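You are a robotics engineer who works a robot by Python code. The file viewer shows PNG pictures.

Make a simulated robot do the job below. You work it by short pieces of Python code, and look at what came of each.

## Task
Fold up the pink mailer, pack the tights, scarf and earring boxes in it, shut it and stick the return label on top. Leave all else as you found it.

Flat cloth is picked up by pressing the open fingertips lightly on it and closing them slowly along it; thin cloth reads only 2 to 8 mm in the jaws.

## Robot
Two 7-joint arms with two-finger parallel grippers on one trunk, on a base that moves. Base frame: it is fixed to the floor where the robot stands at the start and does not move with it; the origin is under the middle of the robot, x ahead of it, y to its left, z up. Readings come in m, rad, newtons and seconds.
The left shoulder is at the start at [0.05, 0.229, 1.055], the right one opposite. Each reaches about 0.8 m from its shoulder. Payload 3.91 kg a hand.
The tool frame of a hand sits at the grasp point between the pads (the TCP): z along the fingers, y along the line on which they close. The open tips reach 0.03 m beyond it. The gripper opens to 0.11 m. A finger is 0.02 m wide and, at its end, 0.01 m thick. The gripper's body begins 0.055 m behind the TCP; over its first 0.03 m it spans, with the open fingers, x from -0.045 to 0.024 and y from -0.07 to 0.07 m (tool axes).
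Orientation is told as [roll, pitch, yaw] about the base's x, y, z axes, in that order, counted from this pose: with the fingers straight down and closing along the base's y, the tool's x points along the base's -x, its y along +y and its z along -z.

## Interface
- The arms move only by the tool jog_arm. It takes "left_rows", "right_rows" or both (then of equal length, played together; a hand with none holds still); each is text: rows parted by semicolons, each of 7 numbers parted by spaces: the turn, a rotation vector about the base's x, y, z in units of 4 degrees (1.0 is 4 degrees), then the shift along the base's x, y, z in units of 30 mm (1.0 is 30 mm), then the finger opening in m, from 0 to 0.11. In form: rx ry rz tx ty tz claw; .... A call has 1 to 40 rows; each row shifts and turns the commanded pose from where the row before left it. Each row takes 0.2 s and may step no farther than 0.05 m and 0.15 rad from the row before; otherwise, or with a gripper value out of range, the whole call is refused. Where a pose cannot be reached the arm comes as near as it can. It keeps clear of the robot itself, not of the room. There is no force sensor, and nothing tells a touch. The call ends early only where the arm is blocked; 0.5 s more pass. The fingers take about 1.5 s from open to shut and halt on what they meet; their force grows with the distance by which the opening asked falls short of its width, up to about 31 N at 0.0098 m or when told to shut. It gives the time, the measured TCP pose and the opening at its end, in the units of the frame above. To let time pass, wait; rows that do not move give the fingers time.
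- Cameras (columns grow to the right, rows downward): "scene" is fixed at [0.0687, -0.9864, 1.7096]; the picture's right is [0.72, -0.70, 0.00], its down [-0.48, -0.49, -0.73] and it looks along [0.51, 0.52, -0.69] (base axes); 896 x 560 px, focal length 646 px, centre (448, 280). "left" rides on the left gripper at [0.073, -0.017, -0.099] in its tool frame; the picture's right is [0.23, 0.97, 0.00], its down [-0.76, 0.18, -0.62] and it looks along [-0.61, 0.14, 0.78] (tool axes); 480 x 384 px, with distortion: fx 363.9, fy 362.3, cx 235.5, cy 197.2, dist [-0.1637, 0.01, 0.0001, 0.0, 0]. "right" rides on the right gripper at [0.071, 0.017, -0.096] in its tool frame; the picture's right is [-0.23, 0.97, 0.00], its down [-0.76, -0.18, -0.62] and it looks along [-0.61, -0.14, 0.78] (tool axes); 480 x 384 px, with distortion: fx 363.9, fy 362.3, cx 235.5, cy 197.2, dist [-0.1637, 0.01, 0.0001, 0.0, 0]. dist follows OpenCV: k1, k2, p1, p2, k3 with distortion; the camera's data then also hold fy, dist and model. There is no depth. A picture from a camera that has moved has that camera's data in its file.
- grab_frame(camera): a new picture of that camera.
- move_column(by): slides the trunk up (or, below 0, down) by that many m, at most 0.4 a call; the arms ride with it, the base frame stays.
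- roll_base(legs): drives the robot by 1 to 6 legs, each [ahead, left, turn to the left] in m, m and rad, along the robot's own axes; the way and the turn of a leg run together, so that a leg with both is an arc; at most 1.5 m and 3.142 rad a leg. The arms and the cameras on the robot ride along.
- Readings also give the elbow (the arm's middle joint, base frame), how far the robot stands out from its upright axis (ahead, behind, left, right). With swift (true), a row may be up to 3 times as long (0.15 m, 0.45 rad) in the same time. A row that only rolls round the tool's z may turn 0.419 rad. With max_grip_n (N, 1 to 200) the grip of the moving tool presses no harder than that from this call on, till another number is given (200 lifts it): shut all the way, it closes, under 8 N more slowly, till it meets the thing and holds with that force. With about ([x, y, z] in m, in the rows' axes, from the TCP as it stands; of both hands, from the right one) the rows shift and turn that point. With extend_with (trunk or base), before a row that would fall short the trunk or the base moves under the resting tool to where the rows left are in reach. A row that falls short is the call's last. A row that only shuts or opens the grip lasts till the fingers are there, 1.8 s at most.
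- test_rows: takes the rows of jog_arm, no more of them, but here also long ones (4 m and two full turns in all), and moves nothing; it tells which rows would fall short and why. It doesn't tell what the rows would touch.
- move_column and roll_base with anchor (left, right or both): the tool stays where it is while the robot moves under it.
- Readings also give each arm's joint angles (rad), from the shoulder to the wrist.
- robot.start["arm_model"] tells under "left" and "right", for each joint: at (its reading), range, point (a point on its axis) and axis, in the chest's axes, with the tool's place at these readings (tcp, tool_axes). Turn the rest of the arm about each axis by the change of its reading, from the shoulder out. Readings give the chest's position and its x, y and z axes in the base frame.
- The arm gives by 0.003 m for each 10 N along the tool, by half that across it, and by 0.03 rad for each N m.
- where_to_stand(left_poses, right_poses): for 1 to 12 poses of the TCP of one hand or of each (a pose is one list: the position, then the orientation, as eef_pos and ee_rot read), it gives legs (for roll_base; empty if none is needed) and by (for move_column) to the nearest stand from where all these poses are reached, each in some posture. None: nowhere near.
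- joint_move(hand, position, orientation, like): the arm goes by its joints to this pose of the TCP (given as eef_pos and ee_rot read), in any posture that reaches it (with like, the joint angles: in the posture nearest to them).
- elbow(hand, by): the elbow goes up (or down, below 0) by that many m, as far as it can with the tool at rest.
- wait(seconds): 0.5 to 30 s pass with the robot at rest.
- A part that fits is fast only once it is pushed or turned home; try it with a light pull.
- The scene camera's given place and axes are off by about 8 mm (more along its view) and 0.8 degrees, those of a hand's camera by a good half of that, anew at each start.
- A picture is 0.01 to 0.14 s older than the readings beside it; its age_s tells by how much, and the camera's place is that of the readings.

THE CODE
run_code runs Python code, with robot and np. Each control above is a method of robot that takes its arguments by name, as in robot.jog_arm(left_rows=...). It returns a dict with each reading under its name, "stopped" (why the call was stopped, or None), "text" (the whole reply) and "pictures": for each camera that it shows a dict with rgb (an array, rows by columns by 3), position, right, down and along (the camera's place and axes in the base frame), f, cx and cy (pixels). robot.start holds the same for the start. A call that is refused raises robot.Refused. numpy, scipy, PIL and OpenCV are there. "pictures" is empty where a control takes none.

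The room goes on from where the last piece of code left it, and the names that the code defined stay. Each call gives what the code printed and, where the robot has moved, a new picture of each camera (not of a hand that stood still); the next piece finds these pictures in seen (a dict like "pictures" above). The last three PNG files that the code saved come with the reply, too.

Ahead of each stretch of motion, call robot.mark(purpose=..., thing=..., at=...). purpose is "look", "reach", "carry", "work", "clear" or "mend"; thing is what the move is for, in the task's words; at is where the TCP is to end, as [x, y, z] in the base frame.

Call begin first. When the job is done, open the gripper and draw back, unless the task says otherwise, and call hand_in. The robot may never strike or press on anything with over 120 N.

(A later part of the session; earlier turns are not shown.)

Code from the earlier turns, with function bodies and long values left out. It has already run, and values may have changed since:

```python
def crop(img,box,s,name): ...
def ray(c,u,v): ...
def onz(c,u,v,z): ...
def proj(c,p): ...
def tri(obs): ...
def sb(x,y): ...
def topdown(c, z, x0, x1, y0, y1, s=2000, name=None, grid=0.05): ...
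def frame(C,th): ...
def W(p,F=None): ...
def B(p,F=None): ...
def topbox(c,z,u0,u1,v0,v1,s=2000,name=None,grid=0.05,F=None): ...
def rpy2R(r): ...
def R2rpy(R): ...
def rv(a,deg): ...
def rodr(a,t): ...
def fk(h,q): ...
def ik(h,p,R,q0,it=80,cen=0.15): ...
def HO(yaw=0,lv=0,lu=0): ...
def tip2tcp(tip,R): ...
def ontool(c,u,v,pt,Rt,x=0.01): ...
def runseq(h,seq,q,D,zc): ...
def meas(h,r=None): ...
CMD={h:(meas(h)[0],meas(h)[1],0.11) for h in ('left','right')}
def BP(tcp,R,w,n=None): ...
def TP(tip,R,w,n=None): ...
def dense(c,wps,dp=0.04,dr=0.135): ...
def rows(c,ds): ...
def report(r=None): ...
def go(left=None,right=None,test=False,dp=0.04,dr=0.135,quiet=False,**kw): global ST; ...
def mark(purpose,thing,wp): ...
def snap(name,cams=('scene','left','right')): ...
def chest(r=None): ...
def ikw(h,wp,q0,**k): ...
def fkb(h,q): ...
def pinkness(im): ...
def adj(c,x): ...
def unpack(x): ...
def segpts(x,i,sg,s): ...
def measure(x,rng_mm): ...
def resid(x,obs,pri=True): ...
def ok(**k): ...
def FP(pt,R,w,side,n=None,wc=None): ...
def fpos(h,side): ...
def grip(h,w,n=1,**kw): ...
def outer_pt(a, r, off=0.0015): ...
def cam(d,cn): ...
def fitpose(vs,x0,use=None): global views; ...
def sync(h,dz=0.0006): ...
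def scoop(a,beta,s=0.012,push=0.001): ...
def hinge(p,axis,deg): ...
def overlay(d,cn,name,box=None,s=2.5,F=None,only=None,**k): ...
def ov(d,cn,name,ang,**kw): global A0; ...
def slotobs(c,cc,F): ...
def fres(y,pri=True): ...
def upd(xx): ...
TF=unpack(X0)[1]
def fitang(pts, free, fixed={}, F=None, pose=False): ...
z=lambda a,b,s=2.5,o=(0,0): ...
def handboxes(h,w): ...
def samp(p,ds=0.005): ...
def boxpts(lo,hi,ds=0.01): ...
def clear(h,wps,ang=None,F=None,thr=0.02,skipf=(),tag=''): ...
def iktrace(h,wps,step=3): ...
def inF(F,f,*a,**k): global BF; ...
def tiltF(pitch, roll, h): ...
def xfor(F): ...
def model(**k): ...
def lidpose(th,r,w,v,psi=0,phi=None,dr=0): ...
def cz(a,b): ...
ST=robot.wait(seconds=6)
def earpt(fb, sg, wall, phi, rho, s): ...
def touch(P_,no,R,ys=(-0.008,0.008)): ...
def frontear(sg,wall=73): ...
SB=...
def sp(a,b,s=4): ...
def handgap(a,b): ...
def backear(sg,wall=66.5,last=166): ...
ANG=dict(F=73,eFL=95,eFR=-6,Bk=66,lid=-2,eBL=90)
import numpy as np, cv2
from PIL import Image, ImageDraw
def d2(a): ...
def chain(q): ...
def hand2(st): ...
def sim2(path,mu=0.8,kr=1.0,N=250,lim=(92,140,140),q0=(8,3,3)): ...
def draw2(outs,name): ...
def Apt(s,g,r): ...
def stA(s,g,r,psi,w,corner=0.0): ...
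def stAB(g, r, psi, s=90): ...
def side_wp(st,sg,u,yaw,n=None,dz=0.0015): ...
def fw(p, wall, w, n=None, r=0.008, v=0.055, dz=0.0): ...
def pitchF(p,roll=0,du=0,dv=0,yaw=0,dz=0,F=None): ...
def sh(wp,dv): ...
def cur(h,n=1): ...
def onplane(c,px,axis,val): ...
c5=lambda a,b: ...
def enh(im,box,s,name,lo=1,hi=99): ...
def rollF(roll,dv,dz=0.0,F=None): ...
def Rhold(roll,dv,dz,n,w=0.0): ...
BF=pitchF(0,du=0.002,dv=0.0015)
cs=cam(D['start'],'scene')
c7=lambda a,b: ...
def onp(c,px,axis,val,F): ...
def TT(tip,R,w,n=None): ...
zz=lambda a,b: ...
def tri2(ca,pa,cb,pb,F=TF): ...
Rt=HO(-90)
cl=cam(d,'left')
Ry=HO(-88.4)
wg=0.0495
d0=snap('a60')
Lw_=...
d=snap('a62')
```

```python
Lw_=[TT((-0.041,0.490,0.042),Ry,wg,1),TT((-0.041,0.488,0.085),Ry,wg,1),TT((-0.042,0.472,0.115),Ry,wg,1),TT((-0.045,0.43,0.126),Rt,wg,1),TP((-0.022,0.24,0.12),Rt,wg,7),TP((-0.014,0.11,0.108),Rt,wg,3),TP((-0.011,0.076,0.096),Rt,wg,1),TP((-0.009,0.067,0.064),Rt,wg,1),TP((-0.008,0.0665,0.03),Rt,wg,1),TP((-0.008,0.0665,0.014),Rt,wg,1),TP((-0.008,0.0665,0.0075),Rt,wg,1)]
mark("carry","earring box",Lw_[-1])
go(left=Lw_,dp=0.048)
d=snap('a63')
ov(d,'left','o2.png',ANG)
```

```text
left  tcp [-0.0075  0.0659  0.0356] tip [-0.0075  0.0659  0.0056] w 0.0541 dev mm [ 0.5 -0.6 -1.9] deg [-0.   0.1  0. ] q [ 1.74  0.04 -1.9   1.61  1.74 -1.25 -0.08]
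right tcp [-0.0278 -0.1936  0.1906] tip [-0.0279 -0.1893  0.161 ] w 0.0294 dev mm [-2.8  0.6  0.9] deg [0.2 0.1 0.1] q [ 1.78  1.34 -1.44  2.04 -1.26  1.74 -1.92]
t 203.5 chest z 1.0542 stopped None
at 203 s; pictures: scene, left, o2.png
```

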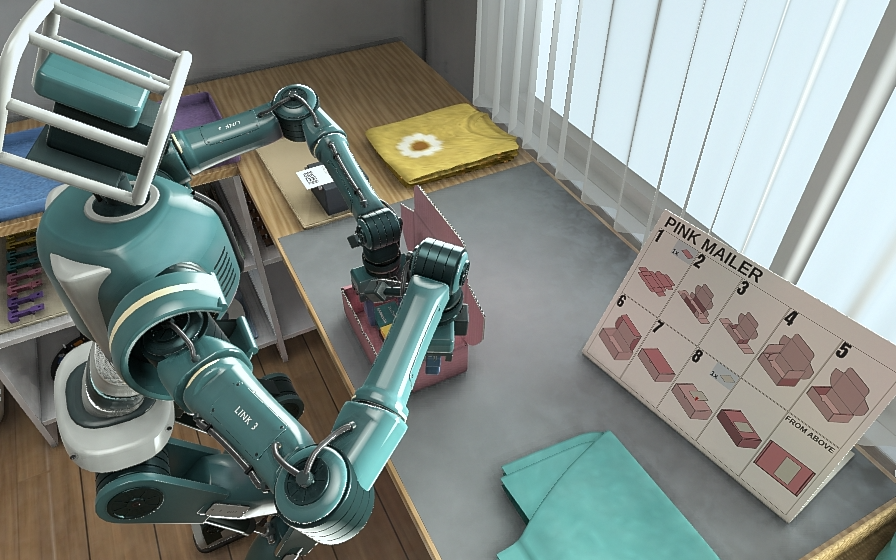

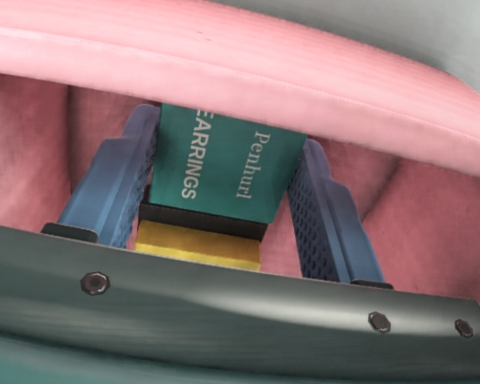

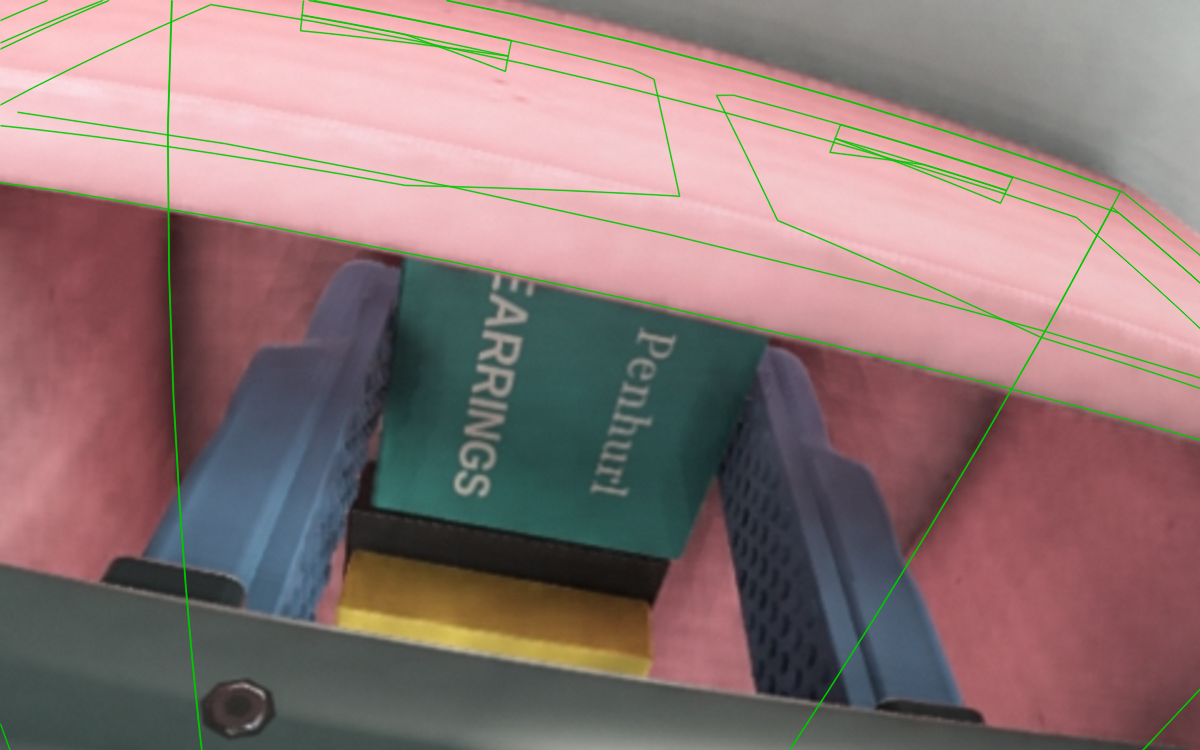

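```python
Mm=model(**dict(ANG,Bk=90,lid=0)); print(np.round(Mm['wL'],4)); print(np.round(Mm['lid'],4)); print(np.round(Mm['tuck'],4))
HZ=Mm['lid'][:,2].min()
def wingwp(sg,e,phi,a,b,th,w,n=None,back=0.0,camin=None,H=None):
    camin=(sg<0) if camin is None else camin
    er,pr,tr=np.radians([e,phi,th]); H=np.array([0.075,0,HZ]) if H is None else H
    ah=np.array([-np.cos(er),0,np.sin(er)]); nh=np.array([-np.sin(er),0,-np.cos(er)]); bh=np.cos(pr)*np.array([0,sg,0])+np.sin(pr)*nh
    zt=-(np.cos(tr)*ah+np.sin(tr)*bh); xt=(-np.sin(tr)*ah+np.cos(tr)*bh)*(-1 if camin else 1)
    R=np.column_stack([xt,np.cross(zt,xt),zt])
    return TP(H+a*ah+[0,sg*0.104,0]+b*bh-back*zt,R,w,n)
def seqs():
    L=[wingwp(1,90,0,0.098,0.036,20,0.04,back=0.05)]+[wingwp(1,e,p,0.098,0.036,20,0) for e,p in ((90,0),(91,45),(90,95),(65,95),(42,95))]+[wingwp(1,42,95,0.098,0.036,20,0.02,back=0.05)]
    R=[wingwp(-1,90,0,0.098,0.036,20,0.04,back=0.05)]+[wingwp(-1,e,p,0.098,0.036,20,0) for e,p in ((90,0),(91,45),(90,95),(65,95),(42,95))]+[wingwp(-1,42,95,0.098,0.036,20,0.02,back=0.05)]
    L+=[TP((-0.05,0,0.235),HO(-90,0,30),0.06),TP((-0.04,0,0.10),HO(-90,0,30),0.06),TP((-0.06,0,0.066),HO(-90,0,10),0.07)]
    R+=[TP((0.02,-0.2,0.13),HO(-180,-10,30),0.1),TP((0.088,0,0.04),HO(-180,0,0),0.11)]
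    L+=[TT((-0.12,0.3,0.13),HO(-90,0,70),0.03),TT((-0.10,0.367,0.082),HO(-90,0,90),0.03),TT((-0.05,0.367,0.082),HO(-90,0,90),0),TP((-0.04,0,0.09),HO(-90,0,90),0)]
    return L,R
def evalstand(du,dv,dz,show=False):
    s=BF[1]@np.array([du,dv,dz]); res=[]
    for h,ws in zip(('left','right'),seqs()):
        q=np.array(ST['r'][h+'_joint angles']) if isinstance(ST,dict) and 'r' in ST else np.array(ST[h+'_joint angles'])
        ws=[(w[0]-s,w[1],w[2],None) for w in ws]; prev=CMD[h]; out=[]
        for w in ws:
            for x in dense(prev,[w],0.05,0.3): q,e,mg=ikw(h,x,q,it=20,cen=0.05)[:3]
            prev=w[:3]; out.append((e,mg,q.copy()))
        res.append(out)
        print(h,(du,dv,dz),' '.join(('%.2f'%mg if e<0.002 else 'X%.0f'%(e*1000)) for e,mg,_ in out))
        if show:
            for e,mg,q in out: print('   ',np.round(q,2))
print(type(ST), list(ST.keys())[:6])
for st in ((-0.15,0,0),(-0.15,-0.08,0),(-0.2,-0.08,0),(-0.17,-0.08,0.08)): evalstand(*st)
```

```text
[[0.075 0.104 0.072]
 [0.075 0.118 0.076]
 [0.075 0.136 0.088]
 [0.075 0.152 0.108]
 [0.075 0.167 0.134]
 [0.075 0.167 0.188]
 [0.075 0.104 0.209]]
[[ 0.075 -0.104  0.071]
 [ 0.075  0.104  0.071]
 [ 0.075  0.104  0.216]
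 [ 0.075 -0.104  0.216]]
[[ 0.075  -0.1005  0.216 ]
 [ 0.075   0.1005  0.216 ]
 [ 0.075   0.1005  0.267 ]
 [ 0.075   0.096   0.277 ]
 [ 0.075   0.086   0.281 ]
 [ 0.075  -0.086   0.281 ]
 [ 0.075  -0.096   0.277 ]
 [ 0.075  -0.1005  0.267 ]]
<class 'dict'> ['stopped', 'text', 'time', 'left_eef_pos', 'left_ee_rot', 'left_width']
left (-0.15, 0, 0) 0.12 0.36 0.60 0.42 0.56 0.40 0.24 0.26 0.26 0.22 0.01 0.33 0.48 0.28
right (-0.15, 0, 0) 0.22 0.35 0.63 0.60 0.43 X58 X51 0.79 0.50
left (-0.15, -0.08, 0) 0.29 0.39 0.60 0.52 0.64 0.42 0.25 0.52 0.51 0.49 0.14 0.49 0.63 0.47
right (-0.15, -0.08, 0) 0.31 0.42 0.68 0.61 0.48 X15 0.00 0.69 0.10
left (-0.2, -0.08, 0) X36 X29 X396 X523 X781 X1086 X942 0.41 0.49 0.42 0.29 0.63 0.79 0.53
right (-0.2, -0.08, 0) X26 X17 X567 X705 X384 X223 X181 X380 X302
left (-0.17, -0.08, 0.08) 0.35 0.40 0.70 0.60 0.68 0.52 0.35 0.52 0.50 0.46 0.31 0.75 0.89 0.52
right (-0.17, -0.08, 0.08) 0.41 0.51 0.79 0.71 0.47 X50 X15 0.22 X27
at 203 s; pictures: none, as the robot has not moved
```

```python
print([ (j['range']) for j in robot.start['arm_model']['right']['joints']] if 'joints' in robot.start['arm_model']['right'] else robot.start['arm_model']['right'].keys())
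evalstand(-0.15,-0.06,0.04,show=True)
def evalh(h,ws,du,dv,dz,show=True):
    s=BF[1]@np.array([du,dv,dz]); q=np.array(ST[h+'_joint angles']); prev=CMD[h]; out=[]
    for w in ws:
        w=(w[0]-s,w[1],w[2],None)
        for x in dense(prev,[w],0.05,0.3): q,e,mg=ikw(h,x,q,it=20,cen=0.05)[:3]
        prev=w[:3]; out.append((e,mg,q.copy()))
    print(h,(du,dv,dz),' '.join(('%.2f'%mg if e<0.002 else 'X%.0f'%(e*1000)) for e,mg,_ in out))
    if show:
        for e,mg,q in out: print('   ',np.round(q,2))
Ro=[wingwp(-1,90,0,0.098,0.036,20,0.04,back=0.05,camin=False)]+[wingwp(-1,e,p,0.098,0.036,20,0,camin=False) for e,p in ((90,0),(91,45),(90,95),(65,95),(42,95))]+[wingwp(-1,42,95,0.098,0.036,20,0.02,back=0.05,camin=False)]
evalh('right',Ro,-0.15,-0.06,0.04); evalh('right',Ro,-0.16,-0.10,0.04)
```

```text
dict_keys(['at', 'range', 'point', 'axis', 'slides', 'tcp', 'tool_axes'])
left (-0.15, -0.06, 0.04) 0.38 0.46 0.66 0.56 0.63 0.42 0.24 0.47 0.44 0.42 0.15 0.54 0.68 0.48
    [ 1.73  0.18 -1.46  0.6   1.87 -1.63 -1.12]
    [ 1.64  0.18 -1.46  0.67  1.83 -1.54 -1.09]
    [ 1.67  0.37 -1.52  1.22  1.62 -1.34  0.05]
    [ 1.74  0.22 -1.62  1.28  1.42 -1.45  1.14]
    [ 1.72  0.35 -1.78  1.84  0.87 -1.37  1.69]
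    [ 1.52  0.33 -1.93  2.01  0.2  -1.59  1.99]
    [ 1.45  0.35 -1.83  2.17  0.17 -1.77  1.92]
    [ 1.97  0.06 -1.66  1.55  1.45 -1.46 -0.1 ]
    [ 1.72  0.04 -1.81  1.58  1.19 -1.32  0.03]
    [ 1.6   0.02 -1.71  1.36  1.46 -1.39 -0.24]
    [ 1.31  1.61 -1.77  2.36 -0.17 -0.75  0.11]
    [ 1.04  1.49 -1.86  1.97 -1.16 -0.92  0.97]
    [ 1.03  1.38 -1.76  1.84 -1.09 -0.84  0.95]
    [ 0.67  0.07 -1.42  1.67 -0.88 -1.44 -0.11]
right (-0.15, -0.06, 0.04) 0.37 0.47 0.73 0.65 0.46 X55 X25 0.36 0.26
    [ 1.78  0.5  -1.61  0.74 -1.15  1.64 -1.26]
    [ 1.7   0.51 -1.62  0.83 -1.17  1.54 -1.22]
    [ 1.77  0.71 -1.69  1.36 -1.37  1.28 -0.13]
    [ 1.84  0.6  -1.77  1.52 -1.65  1.36  1.05]
    [ 1.78  0.78 -1.86  2.06 -2.31  1.25  1.58]
    [ 1.79  0.68 -2.29  2.24 -2.86  1.41  2.18]
    [ 2.    0.54 -2.48  2.41 -2.86  1.51  2.4 ]
    [ 2.07  0.99 -2.21  1.8  -1.62  0.81  0.81]
    [ 1.51 -0.12 -1.8   0.29 -1.37  1.45  0.43]
right (-0.15, -0.06, 0.04) X406 X395 X75 0.51 0.46 X60 X22
    [ 1.6   0.47 -1.11  0.75 -1.57  1.8  -3.  ]
    [ 1.51  0.48 -1.12  0.84 -1.57  1.71 -3.  ]
    [ 1.54  0.7  -1.32  1.36 -1.59  1.46 -3.  ]
    [ 1.68  0.61 -1.54  1.52 -1.78  1.49 -2.11]
    [ 1.64  0.81 -1.7   2.06 -2.34  1.33 -1.64]
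    [ 1.75  0.71 -2.23  2.24 -2.86  1.42 -1.01]
    [ 2.03  0.51 -2.51  2.41 -2.86  1.51 -0.71]
right (-0.16, -0.1, 0.04) X399 X389 X61 0.53 0.54 X25 0.00
    [ 1.62  0.37 -1.13  0.67 -1.57  1.77 -3.  ]
    [ 1.53  0.38 -1.15  0.75 -1.57  1.68 -3.  ]
    [ 1.57  0.6  -1.36  1.29 -1.6   1.44 -3.  ]
    [ 1.7   0.49 -1.57  1.43 -1.77  1.48 -2.08]
    [ 1.69  0.66 -1.75  1.98 -2.32  1.33 -1.56]
    [ 1.78  0.53 -2.24  2.15 -2.86  1.45 -0.94]
    [ 1.88  0.48 -2.3   2.32 -2.86  1.57 -0.83]
at 203 s; pictures: none, as the robot has not moved
```

```python
def seqs():
    L=[wingwp(1,90,0,0.098,0.036,18,0.04,back=0.05)]+[wingwp(1,e,p,0.098,0.036,18,0) for e,p in ((90,0),(91,45),(90,95),(65,95),(44,95))]+[wingwp(1,44,95,0.098,0.036,18,0.02,back=0.045)]
    R=[wingwp(-1,90,0,0.100,0.038,8,0.04,back=0.05)]+[wingwp(-1,e,p,0.100,0.038,8,0) for e,p in ((90,0),(91,45),(90,95),(65,95),(44,95))]+[wingwp(-1,44,95,0.100,0.038,8,0.02,back=0.04)]
    L+=[TP((-0.05,0,0.235),HO(-90,0,30),0.06),TP((-0.04,0,0.10),HO(-90,0,30),0.06),TP((-0.06,0,0.066),HO(-90,0,10),0.07)]
    R+=[TP((0.02,-0.2,0.13),HO(-180,-10,30),0.1),TP((0.088,-0.035,0.045),HO(-180,0,0),0.11)]
    L+=[TT((-0.10,0.25,0.15),HO(-90,0,55),0.03),TT((-0.10,0.367,0.082),HO(-90,0,90),0.03),TT((-0.05,0.367,0.082),HO(-90,0,90),0),TP((-0.04,0,0.09),HO(-90,0,90),0)]
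    return L,R
for st in ((-0.14,-0.07,0),(-0.15,-0.07,0),(-0.14,-0.10,0),(-0.16,-0.05,0),(-0.15,-0.03,0)): evalstand(*st)
L,R=seqs()
for h,ws in (('left',L),('right',R)):
    for w,(e,p) in zip(ws[:7],((90,0),(90,0),(91,45),(90,95),(65,95),(44,95),(44,95))):
        A2=dict(ANG,Bk=90,lid=90-e,wL=p,wR=p)
        clear(h,{'ds':[w[:3]]},A2,thr=0.025)
print([round(handgap(a,b)[0],3) for a,b in zip(L[:7],R[:7])])
```

```text
left (-0.14, -0.07, 0) 0.31 0.39 0.57 0.51 0.63 0.42 0.28 0.50 0.48 0.46 0.13 0.45 0.58 0.46
right (-0.14, -0.07, 0) 0.26 0.37 0.47 0.49 0.57 0.25 0.13 0.68 0.49
left (-0.15, -0.07, 0) 0.28 0.37 0.56 0.50 0.64 0.45 0.31 0.49 0.48 0.45 0.16 0.47 0.61 0.48
right (-0.15, -0.07, 0) 0.25 0.35 0.46 0.49 0.61 0.29 0.17 0.72 0.43
left (-0.14, -0.1, 0) 0.29 0.38 0.57 0.51 0.59 0.36 0.22 0.54 0.58 0.56 0.17 0.41 0.63 0.46
right (-0.14, -0.1, 0) 0.27 0.38 0.48 0.50 0.60 0.29 0.17 0.66 0.39
left (-0.16, -0.05, 0) X4 0.32 0.54 0.49 0.63 0.48 0.34 0.42 0.41 0.38 0.18 0.45 0.59 0.44
right (-0.16, -0.05, 0) 0.22 0.33 0.45 0.48 0.63 0.31 0.19 0.78 0.37
left (-0.15, -0.03, 0) 0.29 0.38 0.56 0.49 0.63 0.45 0.31 0.36 0.35 0.33 0.13 0.39 0.53 0.38
right (-0.15, -0.03, 0) 0.23 0.34 0.45 0.48 0.58 0.26 0.14 0.76 0.49
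 left 1 rows; 
 left 1 rows; tip+1-wL -0.000@0, fin+1-wL -0.000@0, tip-1-wL -0.000@0, fin-1-wL -0.000@0, body-tuck 0.023@0
 left 1 rows; tip+1-wL -0.000@0, fin+1-wL -0.000@0, tip-1-wL -0.000@0, fin-1-wL -0.000@0, body-tuck 0.022@0
 left 1 rows; tip+1-wL -0.000@0, fin+1-wL 0.000@0, tip-1-wL -0.000@0, fin-1-wL -0.000@0, body-tuck 0.014@0
 left 1 rows; tip+1-wL -0.000@0, fin+1-wL 0.000@0, tip-1-wL -0.000@0, fin-1-wL -0.000@0, body-tuck 0.014@0
 left 1 rows; tip+1-wL -0.000@0, fin+1-wL -0.000@0, tip-1-wL -0.000@0, fin-1-wL -0.000@0, body-tuck 0.014@0
 left 1 rows; tip+1-wL 0.021@0, tip-1-wL 0.021@0
 right 1 rows; 
 right 1 rows; tip+1-wR -0.000@0, fin+1-wR 0.000@0, tip-1-wR -0.000@0, fin-1-wR -0.000@0, cam-tuck 0.014@0
 right 1 rows; tip+1-wR -0.000@0, fin+1-wR -0.000@0, tip-1-wR 0.000@0, fin-1-wR 0.000@0, cam-tuck 0.015@0
 right 1 rows; tip+1-wR -0.000@0, fin+1-wR -0.000@0, tip-1-wR 0.000@0, fin-1-wR 0.000@0, cam-tuck 0.016@0, body-tuck 0.019@0
 right 1 rows; tip+1-wR -0.000@0, fin+1-wR -0.000@0, tip-1-wR -0.000@0, fin-1-wR 0.000@0, cam-tuck 0.016@0, body-tuck 0.019@0
 right 1 rows; tip+1-wR -0.000@0, fin+1-wR -0.000@0, tip-1-wR -0.000@0, fin-1-wR 0.000@0, cam-tuck 0.016@0, body-tuck 0.019@0
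 right 1 rows; tip+1-wR 0.017@0, tip-1-wR 0.017@0
[np.float64(0.208), np.float64(0.186), np.float64(0.14), np.float64(0.05), np.float64(0.05), np.float64(0.05), np.float64(0.049)]
at 203 s; pictures: none, as the robot has not moved
```

```python
ANG.update(lid=0.5,Bk=89.5)
WL=lambda e,p,w,n=None,back=0.0: wingwp(1,e,p,0.098,0.036,18,w,n,back)
WR=lambda e,p,w,n=None,back=0.0: wingwp(-1,e,p,0.100,0.038,8,w,n,back)
Lw_=[TP((-0.008,0.0665,0.008),Rt,0.066,1),TP((-0.008,0.0665,0.022),Rt,0.07,1),TP((-0.009,0.069,0.06),Rt,0.068,1),TP((-0.012,0.085,0.10),HO(-90,2),0.06,1),TP((-0.01,0.15,0.175),HO(-90,12),0.045,3),TP((0.025,0.168,0.215),HO(-90,16),0.04,2),WL(90,0,0.04,2,0.05)]
Rw=[TP((-0.01,-0.185,0.195),HO(-60,-8),0.035,6),TP((0.03,-0.17,0.222),HO(-84,-8),0.04,3),WR(90,0,0.04,2,0.05)]
clear('left',Lw_,ANG,thr=0.025); clear('right',Rw,ANG,thr=0.025)
if ok(left=Lw_,right=Rw):
    mark("reach","pink mailer: the lid's side wings",Lw_[-1])
    go(left=Lw_,right=Rw,dp=0.045,dr=0.148)
d=snap('a64')
ov(d,'scene','o1.png',ANG,box=SB,s=4)
```

```text
left 12 rows; tip+1-floor 0.008@0, tip-1-floor 0.008@0, tip+1-table 0.009@0, tip-1-table 0.009@0, body-lid 0.014@1, body-tuck 0.015@2, body-wL 0.016@3, fin-1-F 0.018@1, body-F 0.023@0, tip-1-F 0.024@1, tip+1-iL 0.024@3, tip-1-iL 0.024@3, tip+1-wL 0.024@10
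 right 12 rows; 
12 rows: every row is in reach
left  tcp [0.0743 0.1627 0.2455] tip [0.0742 0.1535 0.217 ] w 0.0399 dev mm [-0.7 -2.   0.5] deg [ 0.2  0.1 -0.2] q [ 1.93  0.44 -1.6   1.48  2.05 -1.45 -0.53]
right tcp [ 0.0722 -0.1499  0.2483] tip [ 0.0723 -0.1457  0.2186] w 0.0393 dev mm [-2.8  3.2 -1.9] deg [ 0.2 -0.2  0.1] q [ 1.87  0.96 -1.47  1.6  -1.26  1.82 -0.82]
t 206.3 chest z 1.0526 stopped None
at 206 s; pictures: scene, right, left, o1.png
```

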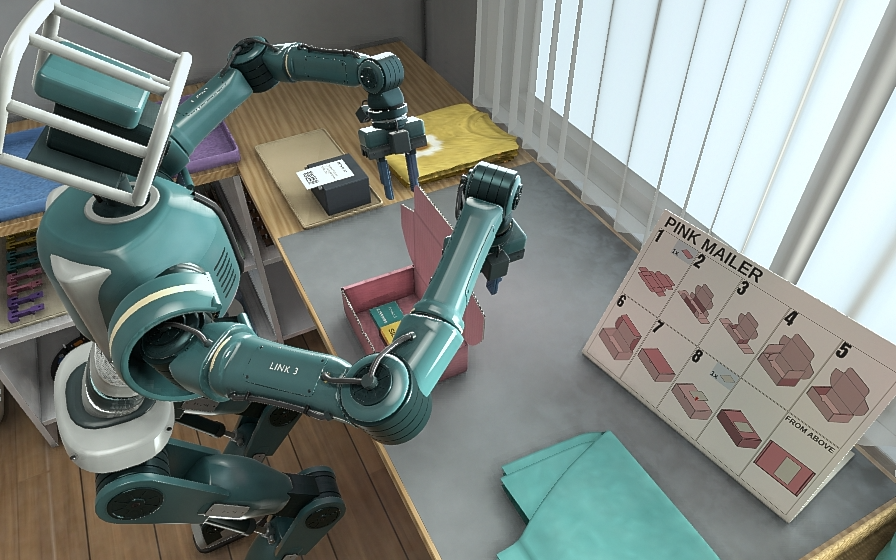

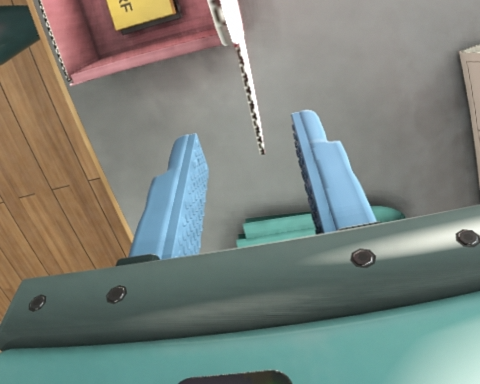

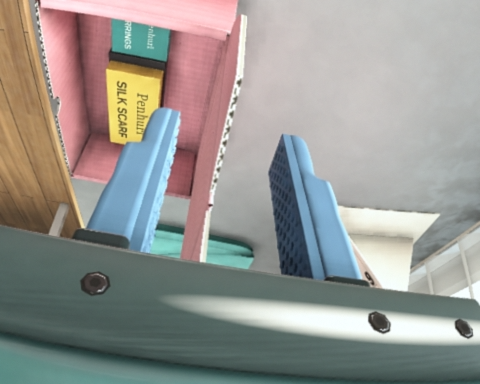

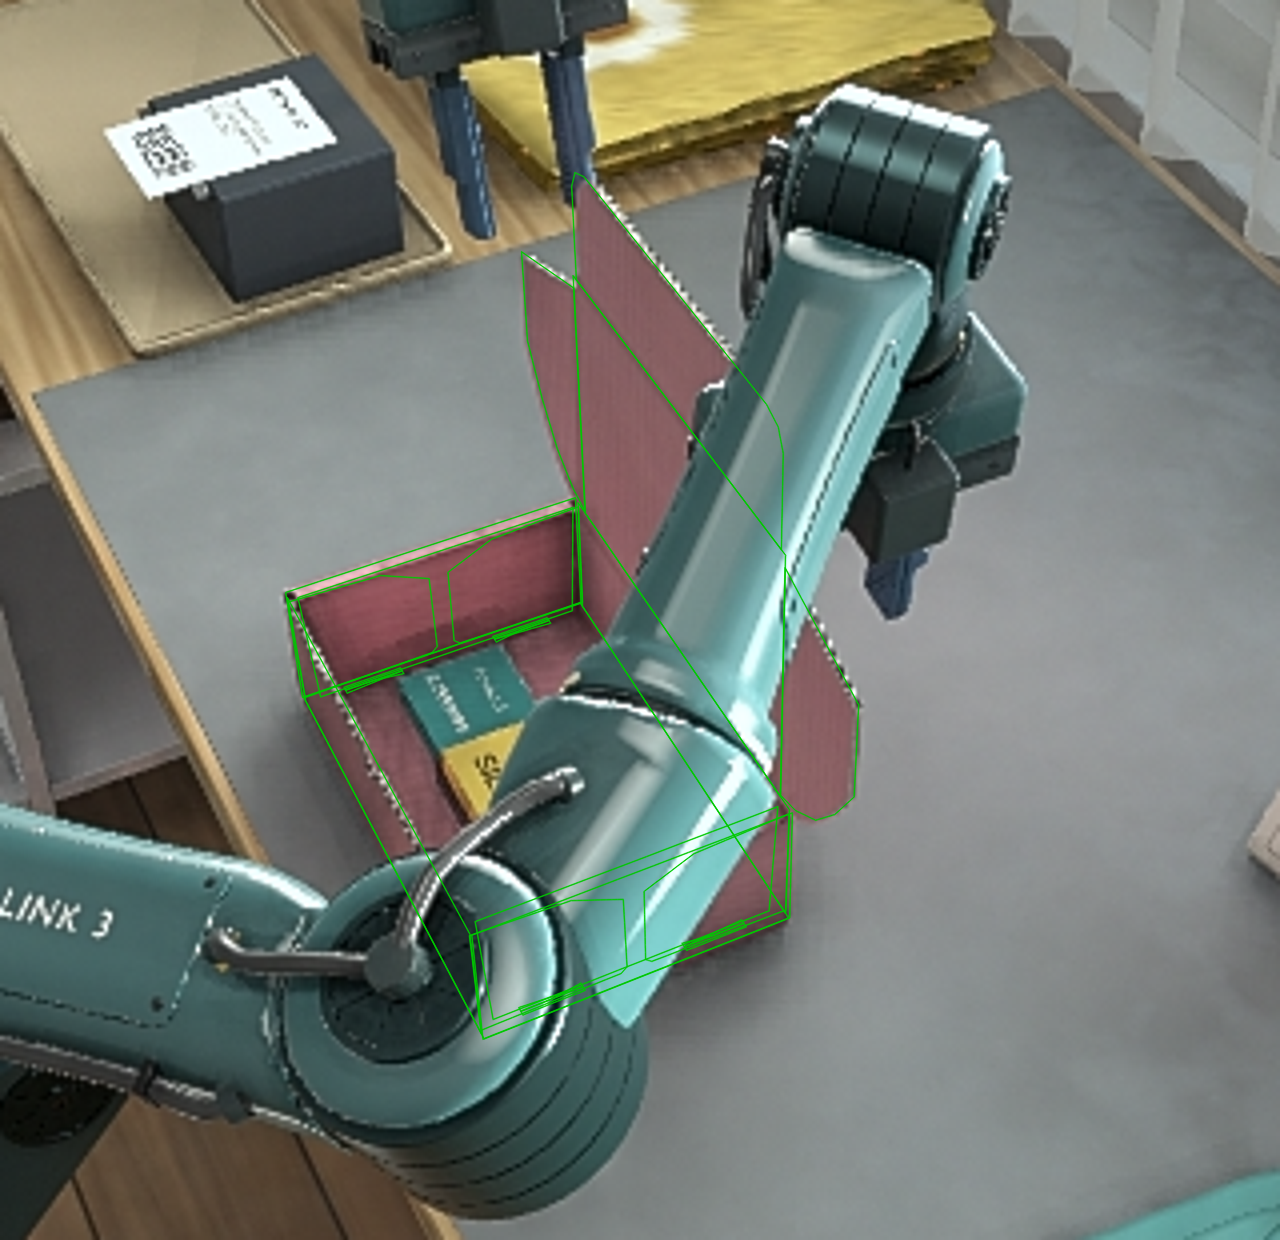

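```python
mark("reach","pink mailer: the lid's side wings",cur('left'))
r=robot.roll_base(legs=[[-0.143,-0.07,0.0]],anchor="both")
ST.clear(); ST.update(r); print(r['stopped']); print(r['text'][:900])
report()
d=snap('a65')
ov(d,'left','o2.png',ANG); ov(d,'right','o3.png',ANG)
```

```text
None
time: 210.1
left_eef_pos: [0.7015, -0.2085, 1.0252]
left_ee_rot: [-0.001, -0.315, -1.887]
left_width: 0.0399
left_joint angles: [1.838, 0.169, -1.597, 0.578, 1.993, -1.674, -1.131]
left_elbow: [0.4874, 0.0174, 1.1352]
right_eef_pos: [0.6026, -0.5046, 1.0297]
right_ee_rot: [0.004, 0.141, -1.883]
right_width: 0.0393
right_joint angles: [1.843, 0.389, -1.529, 0.764, -1.367, 1.789, -1.124]
right_elbow: [0.3062, -0.5426, 1.1352]
trunk travel left (down, up): [-0.274, 0.229]
robot x, y, heading: [0.0759, -0.1331, -0.286]
stands out: [0.678, 0.295, 0.321, 0.387]
chest position: [0.0785, -0.1314, 1.0535]
chest axes: [[0.9594, -0.282, -0.0002], [0.282, 0.9594, 0.0], [0.0002, -0.0001, 1.0]]
left  tcp [0.0789 0.1619 0.2442] tip [0.0788 0.1526 0.2157] w 0.0399 dev mm [ 3.9 -2.8 -0.8] deg [-0.   0.1 -0.2] q [ 1.84  0.17 -1.6   0.58  1.99 -1.67 -1.13]
right tcp [ 0.0758 -0.1502  0.2487] tip [ 0.076 -0.146  0.219] w 0.0393 dev mm [ 0.8  2.9 -1.5] deg [ 0.1 -0.2 -0. ] q [ 1.84  0.39 -1.53  0.76 -1.37  1.79 -1.12]
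t 210.1 chest z 1.0535 stopped None
at 210 s; pictures: scene, right, left, o2.png, o3.png
```

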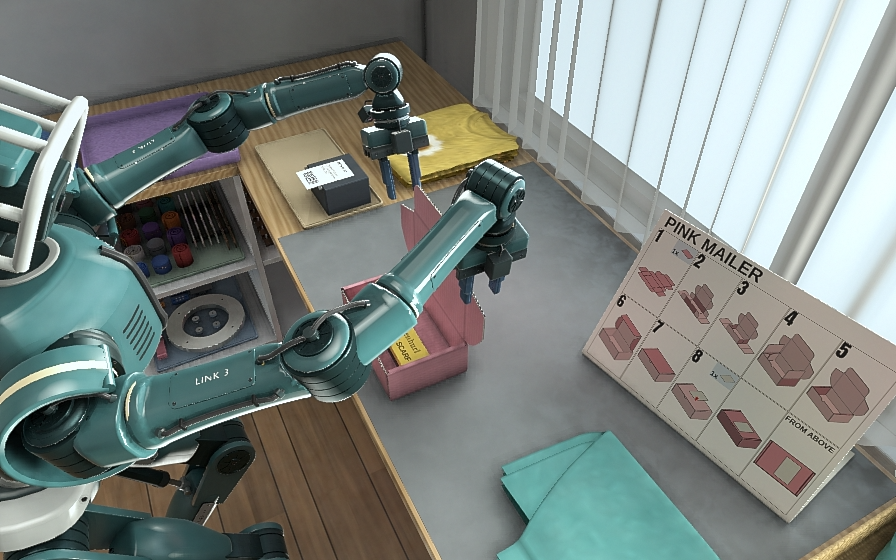

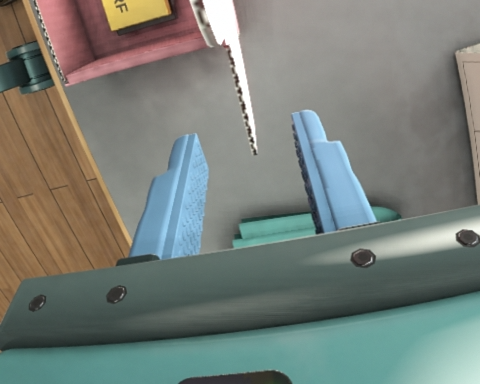

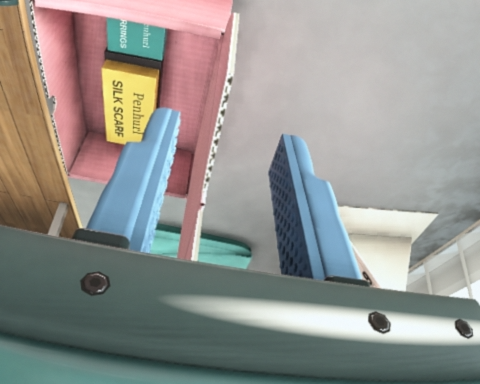

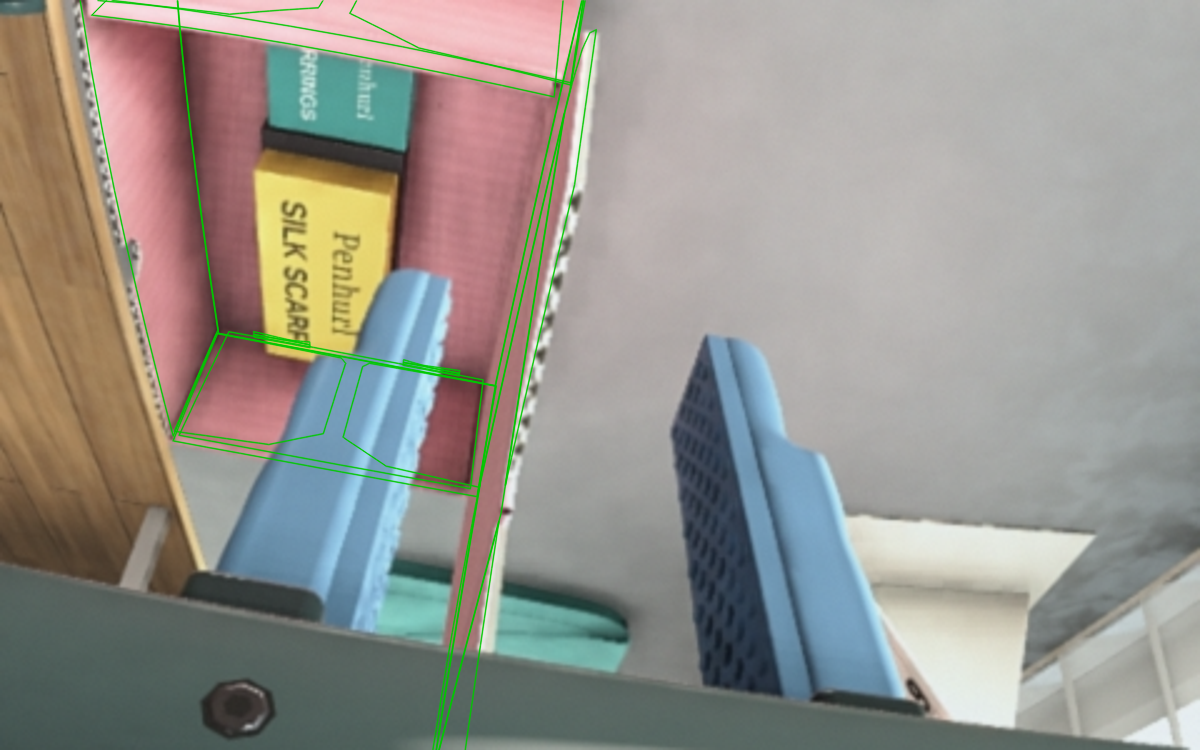

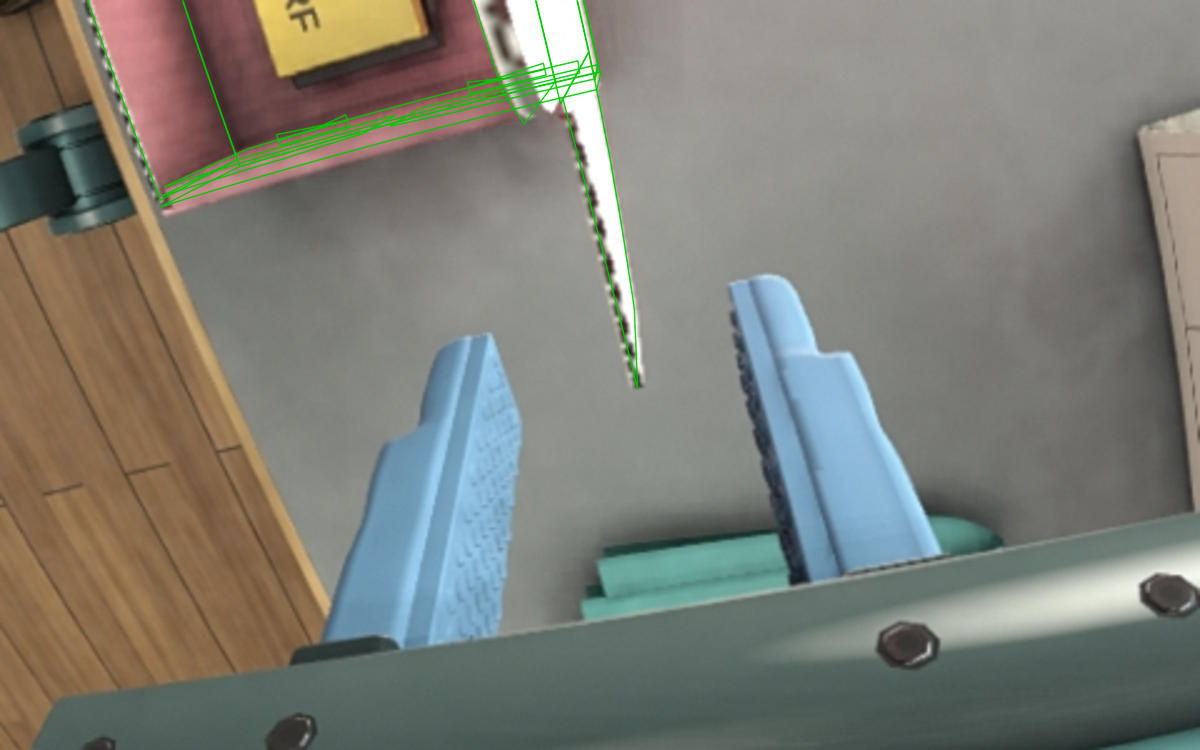

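```python
sync('left'); sync('right')
Lw_=[WL(90,0,0.03,1,0.025),WL(90,0,0.018,1,0.004),WL(90,0,0.0,2)]
Rw=[WR(90,0,0.03,1,0.025),WR(90,0,0.018,1,0.004),WR(90,0,0.0,2)]
foldL=[WL(91,p,0,1) for p in np.linspace(0,80,11)[1:]]+[WL(89,88,0,1),WL(85,95,0,1)]+[WL(e,95,0,1) for e in (78,70,62,54,47,44)]
foldR=[WR(91,p,0,1) for p in np.linspace(0,80,11)[1:]]+[WR(89,88,0,1),WR(85,95,0,1)]+[WR(e,95,0,1) for e in (78,70,62,54,47,44)]
print(ok(left=Lw_+foldL,right=Rw+foldR,dr=0.148))
mark("reach","pink mailer: the lid's side wings",Lw_[-1])
go(left=Lw_,right=Rw)
d=snap('a66')
```

```text
22 rows: every row is in reach
True
left  tcp [0.0739 0.149  0.2008] tip [0.0739 0.1397 0.1723] w 0.0020 dev mm [-1.1 -0.3  3.3] deg [ 0.   0.1 -0.2] q [ 1.77  0.22 -1.59  0.73  1.96 -1.58 -1.06]
right tcp [ 0.0737 -0.1465  0.2023] tip [ 0.0739 -0.1423  0.1726] w 0.0020 dev mm [-1.3 -0.3  1.6] deg [ 0.1 -0.3 -0. ] q [ 1.76  0.44 -1.54  0.88 -1.38  1.7  -1.07]
t 211.2 chest z 1.0546 stopped None
at 211 s; pictures: scene, right, left
```

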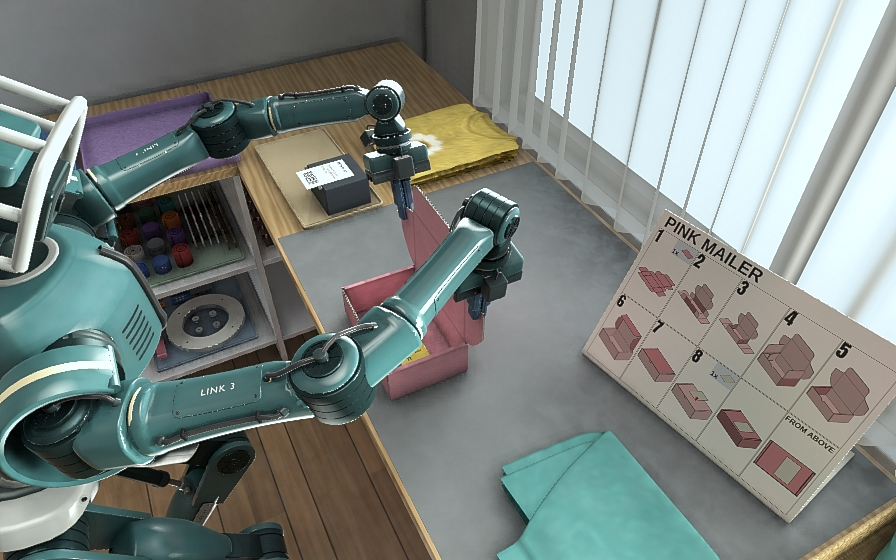

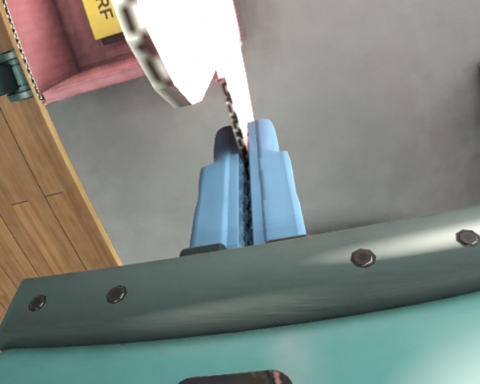

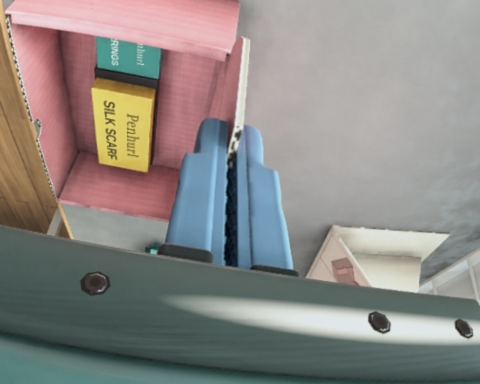

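```python
WL=lambda e,p,w,n=None,back=0.0: wingwp(1,e,p,0.100,0.036,18,w,n,back)
WR=lambda e,p,w,n=None,back=0.0: wingwp(-1,e,p,0.101,0.038,8,w,n,back)
ps=list(np.linspace(0,95,13)[1:])
foldL=[WL(91 if p<85 else 89.5,p,0,1) for p in ps]; foldR=[WR(91 if p<85 else 89.5,p,0,1) for p in ps]
mark("work","pink mailer: fold the lid's side wings",foldL[-1])
go(left=foldL,right=foldR,dr=0.148)
d=snap('a67')
A2=dict(ANG,lid=1,wL=95,wR=95)
ov(d,'left','o2.png',A2); ov(d,'right','o3.png',A2); ov(d,'scene','o1.png',A2,box=SB,s=4)
```

```text
left  tcp [0.0272 0.0986 0.2005] tip [0.0369 0.0994 0.1722] w 0.0020 dev mm [-1.6 -1.5  1.4] deg [-0.  -0.5  0.5] q [ 2.    0.23 -1.88  1.32  1.74 -1.33  1.12]
right tcp [ 0.0308 -0.1011  0.2013] tip [ 0.0354 -0.1016  0.1717] w 0.0020 dev mm [-1.1 -0.8  0. ] deg [-0.1 -0.5 -0.2] q [ 1.86  0.51 -1.66  1.33 -1.47  1.59  0.93]
t 213.9 chest z 1.0542 stopped None
at 214 s; pictures: scene, right, left, o2.png, o3.png, o1.png
```

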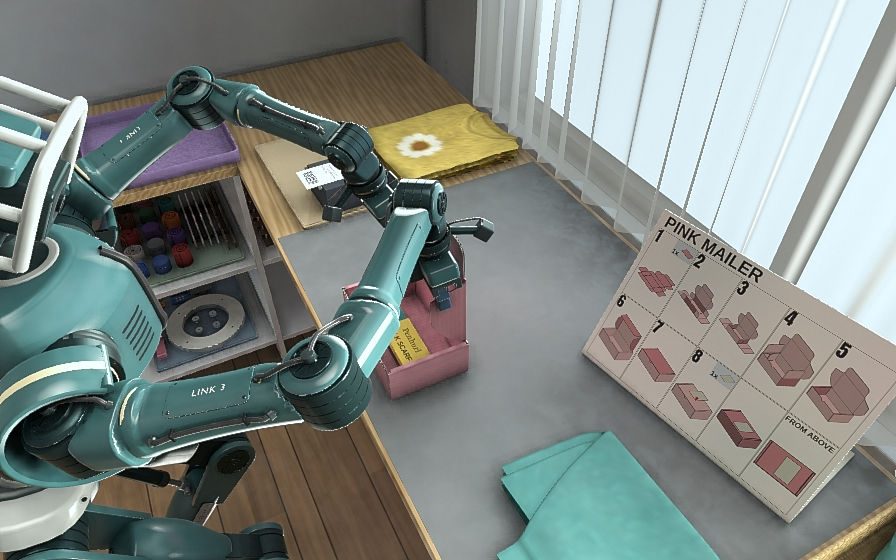

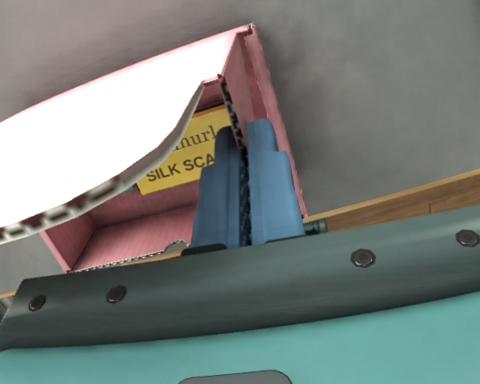

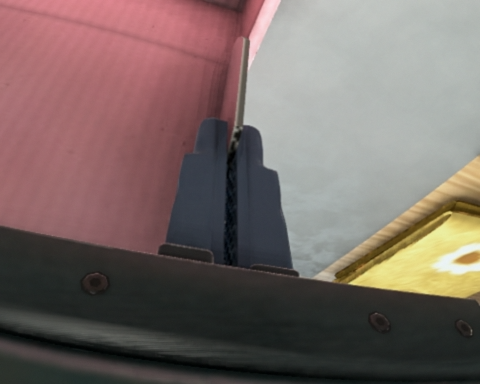

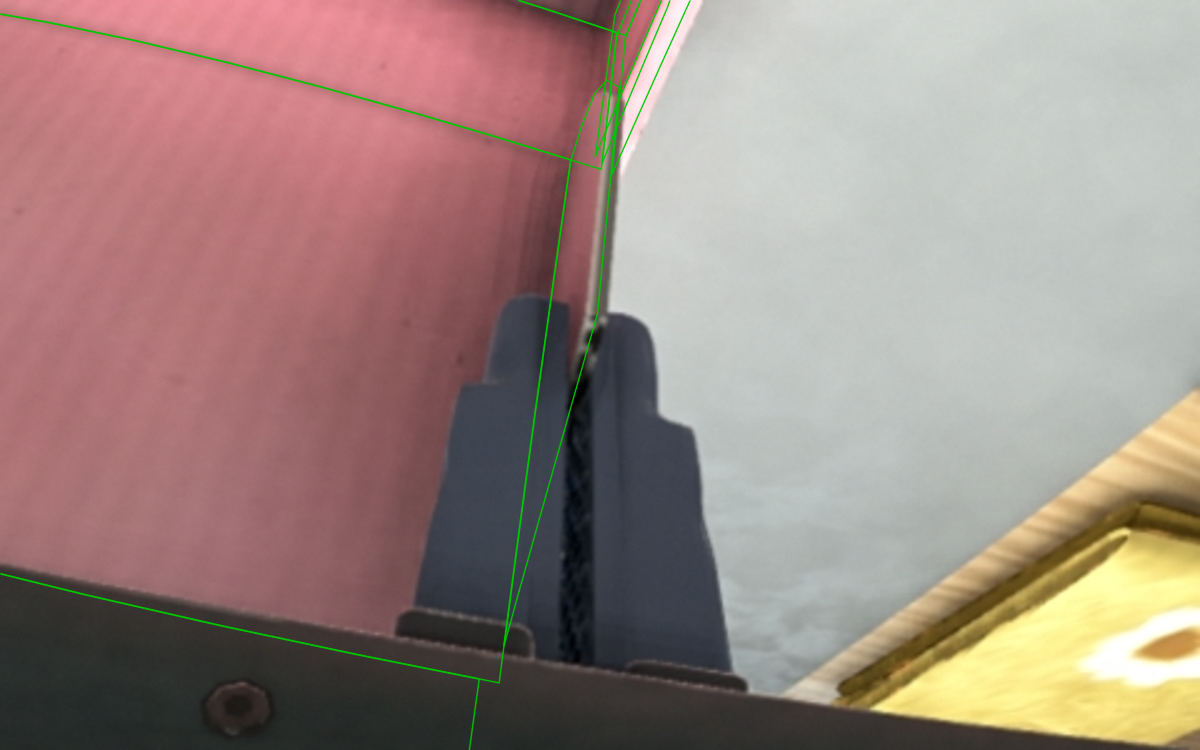

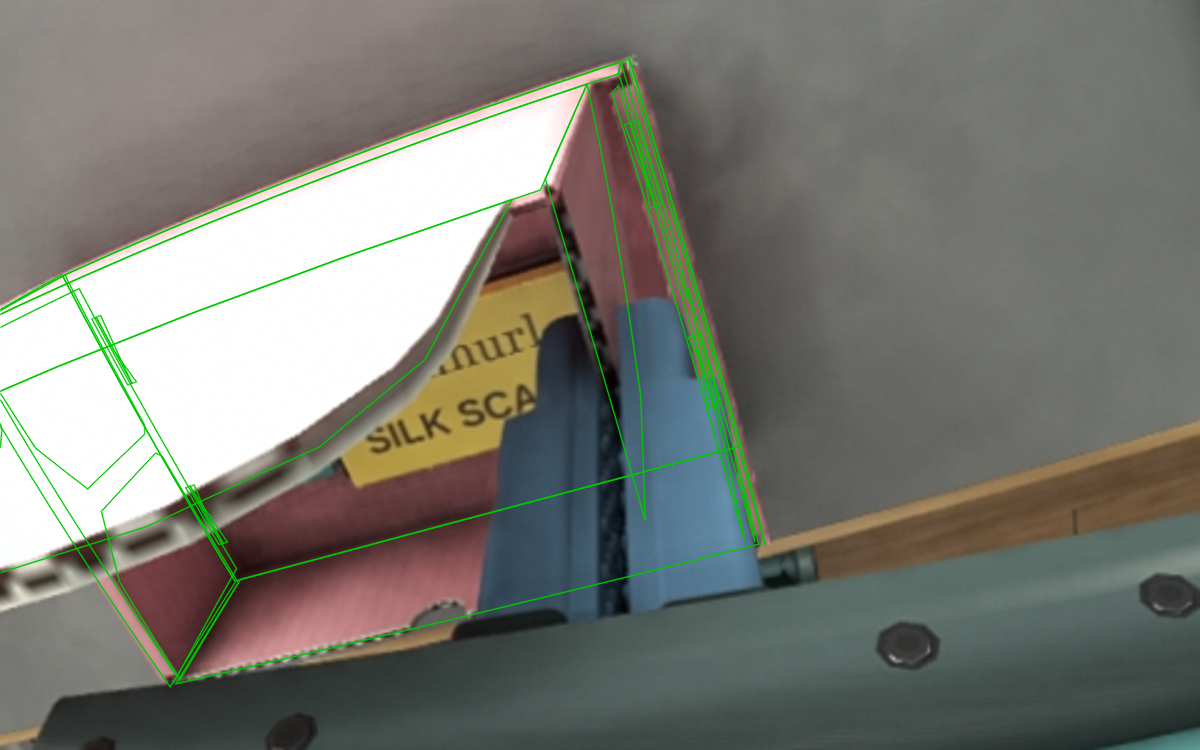

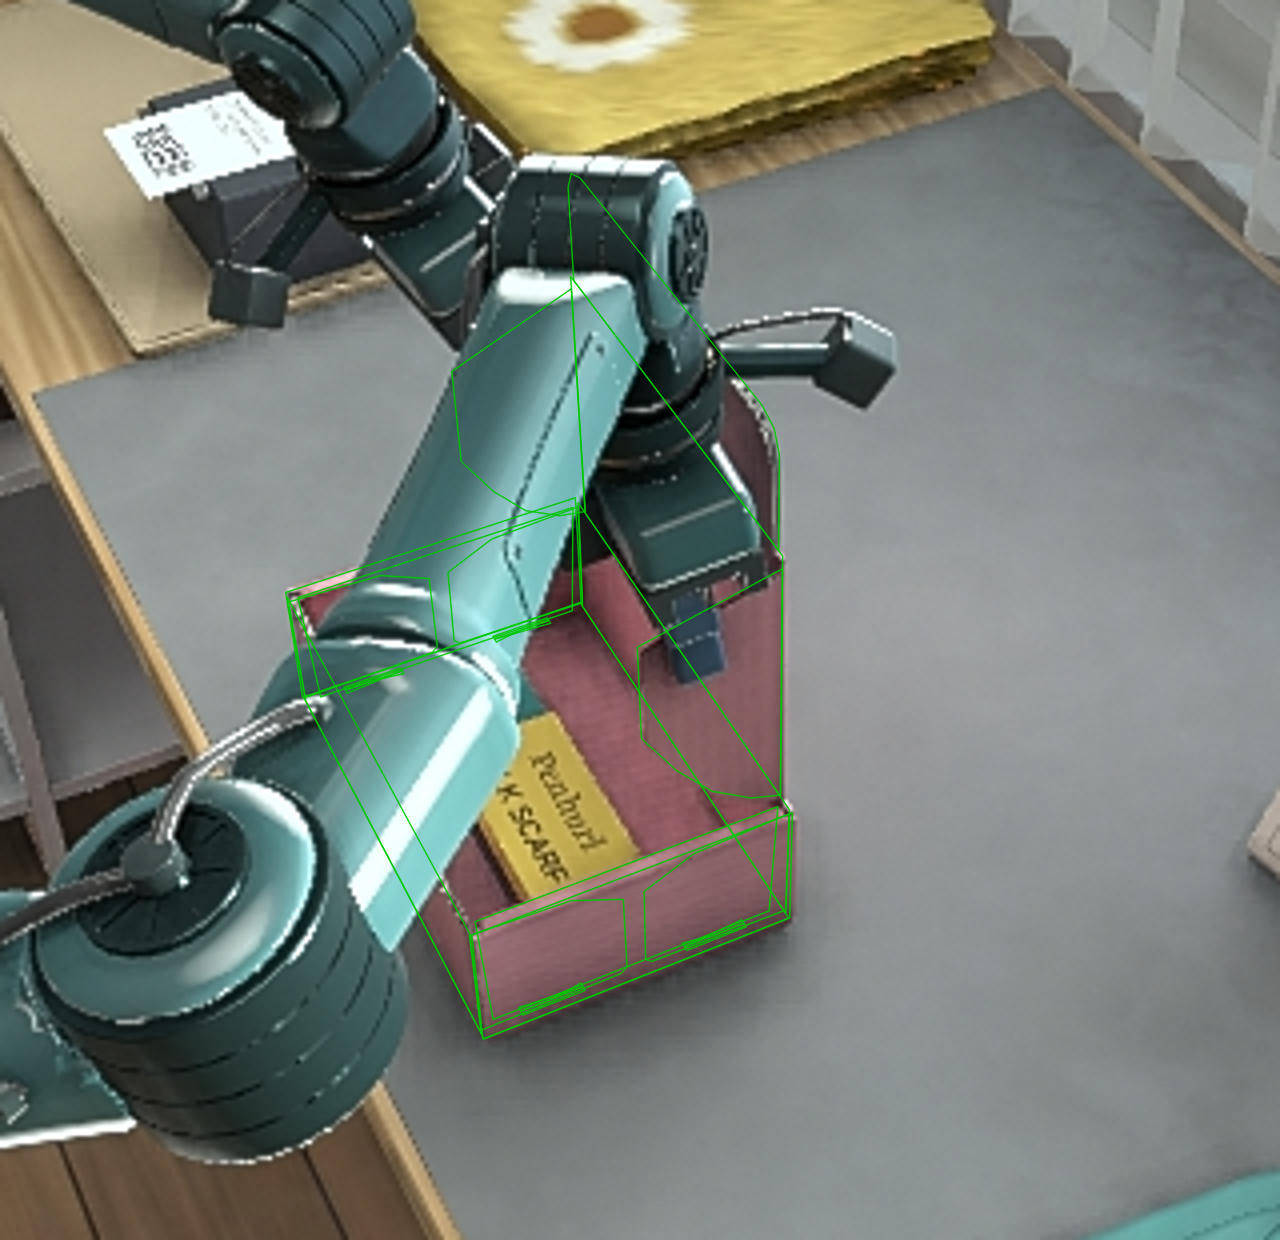

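```python
es=(84,77,70,62,54,47,43)
fl=[WL(e,95,0,1) for e in es]; fr=[WR(e,95,0,1) for e in es]
if ok(left=fl,right=fr,dr=0.148):
    mark("work","pink mailer: lower the lid with its wings inside",fl[-1])
    go(left=fl,right=fr,dr=0.148)
d=snap('a68')
A2=dict(ANG,lid=47.5,wL=95,wR=95)
ov(d,'left','o2.png',A2); ov(d,'right','o3.png',A2); ov(d,'scene','o1.png',A2,box=SB,s=4)
```

```text
7 rows: every row is in reach
left  tcp [-0.0514  0.1011  0.1259] tip [-0.0242  0.1019  0.1133] w 0.0020 dev mm [-1.7  1.1  0.3] deg [-0.1 -0.2  0. ] q [ 2.    0.22 -2.22  2.12  0.56 -1.42  2.31]
right tcp [-0.0497 -0.101   0.1294] tip [-0.025  -0.1014  0.1124] w 0.0020 dev mm [-0.4 -0.7  0. ] deg [-0.2 -0.3  0.2] q [ 1.74  0.8  -1.89  2.28 -2.6   1.39  1.79]
t 215.8 chest z 1.0536 stopped None
at 216 s; pictures: scene, right, left, o2.png, o3.png, o1.png
```

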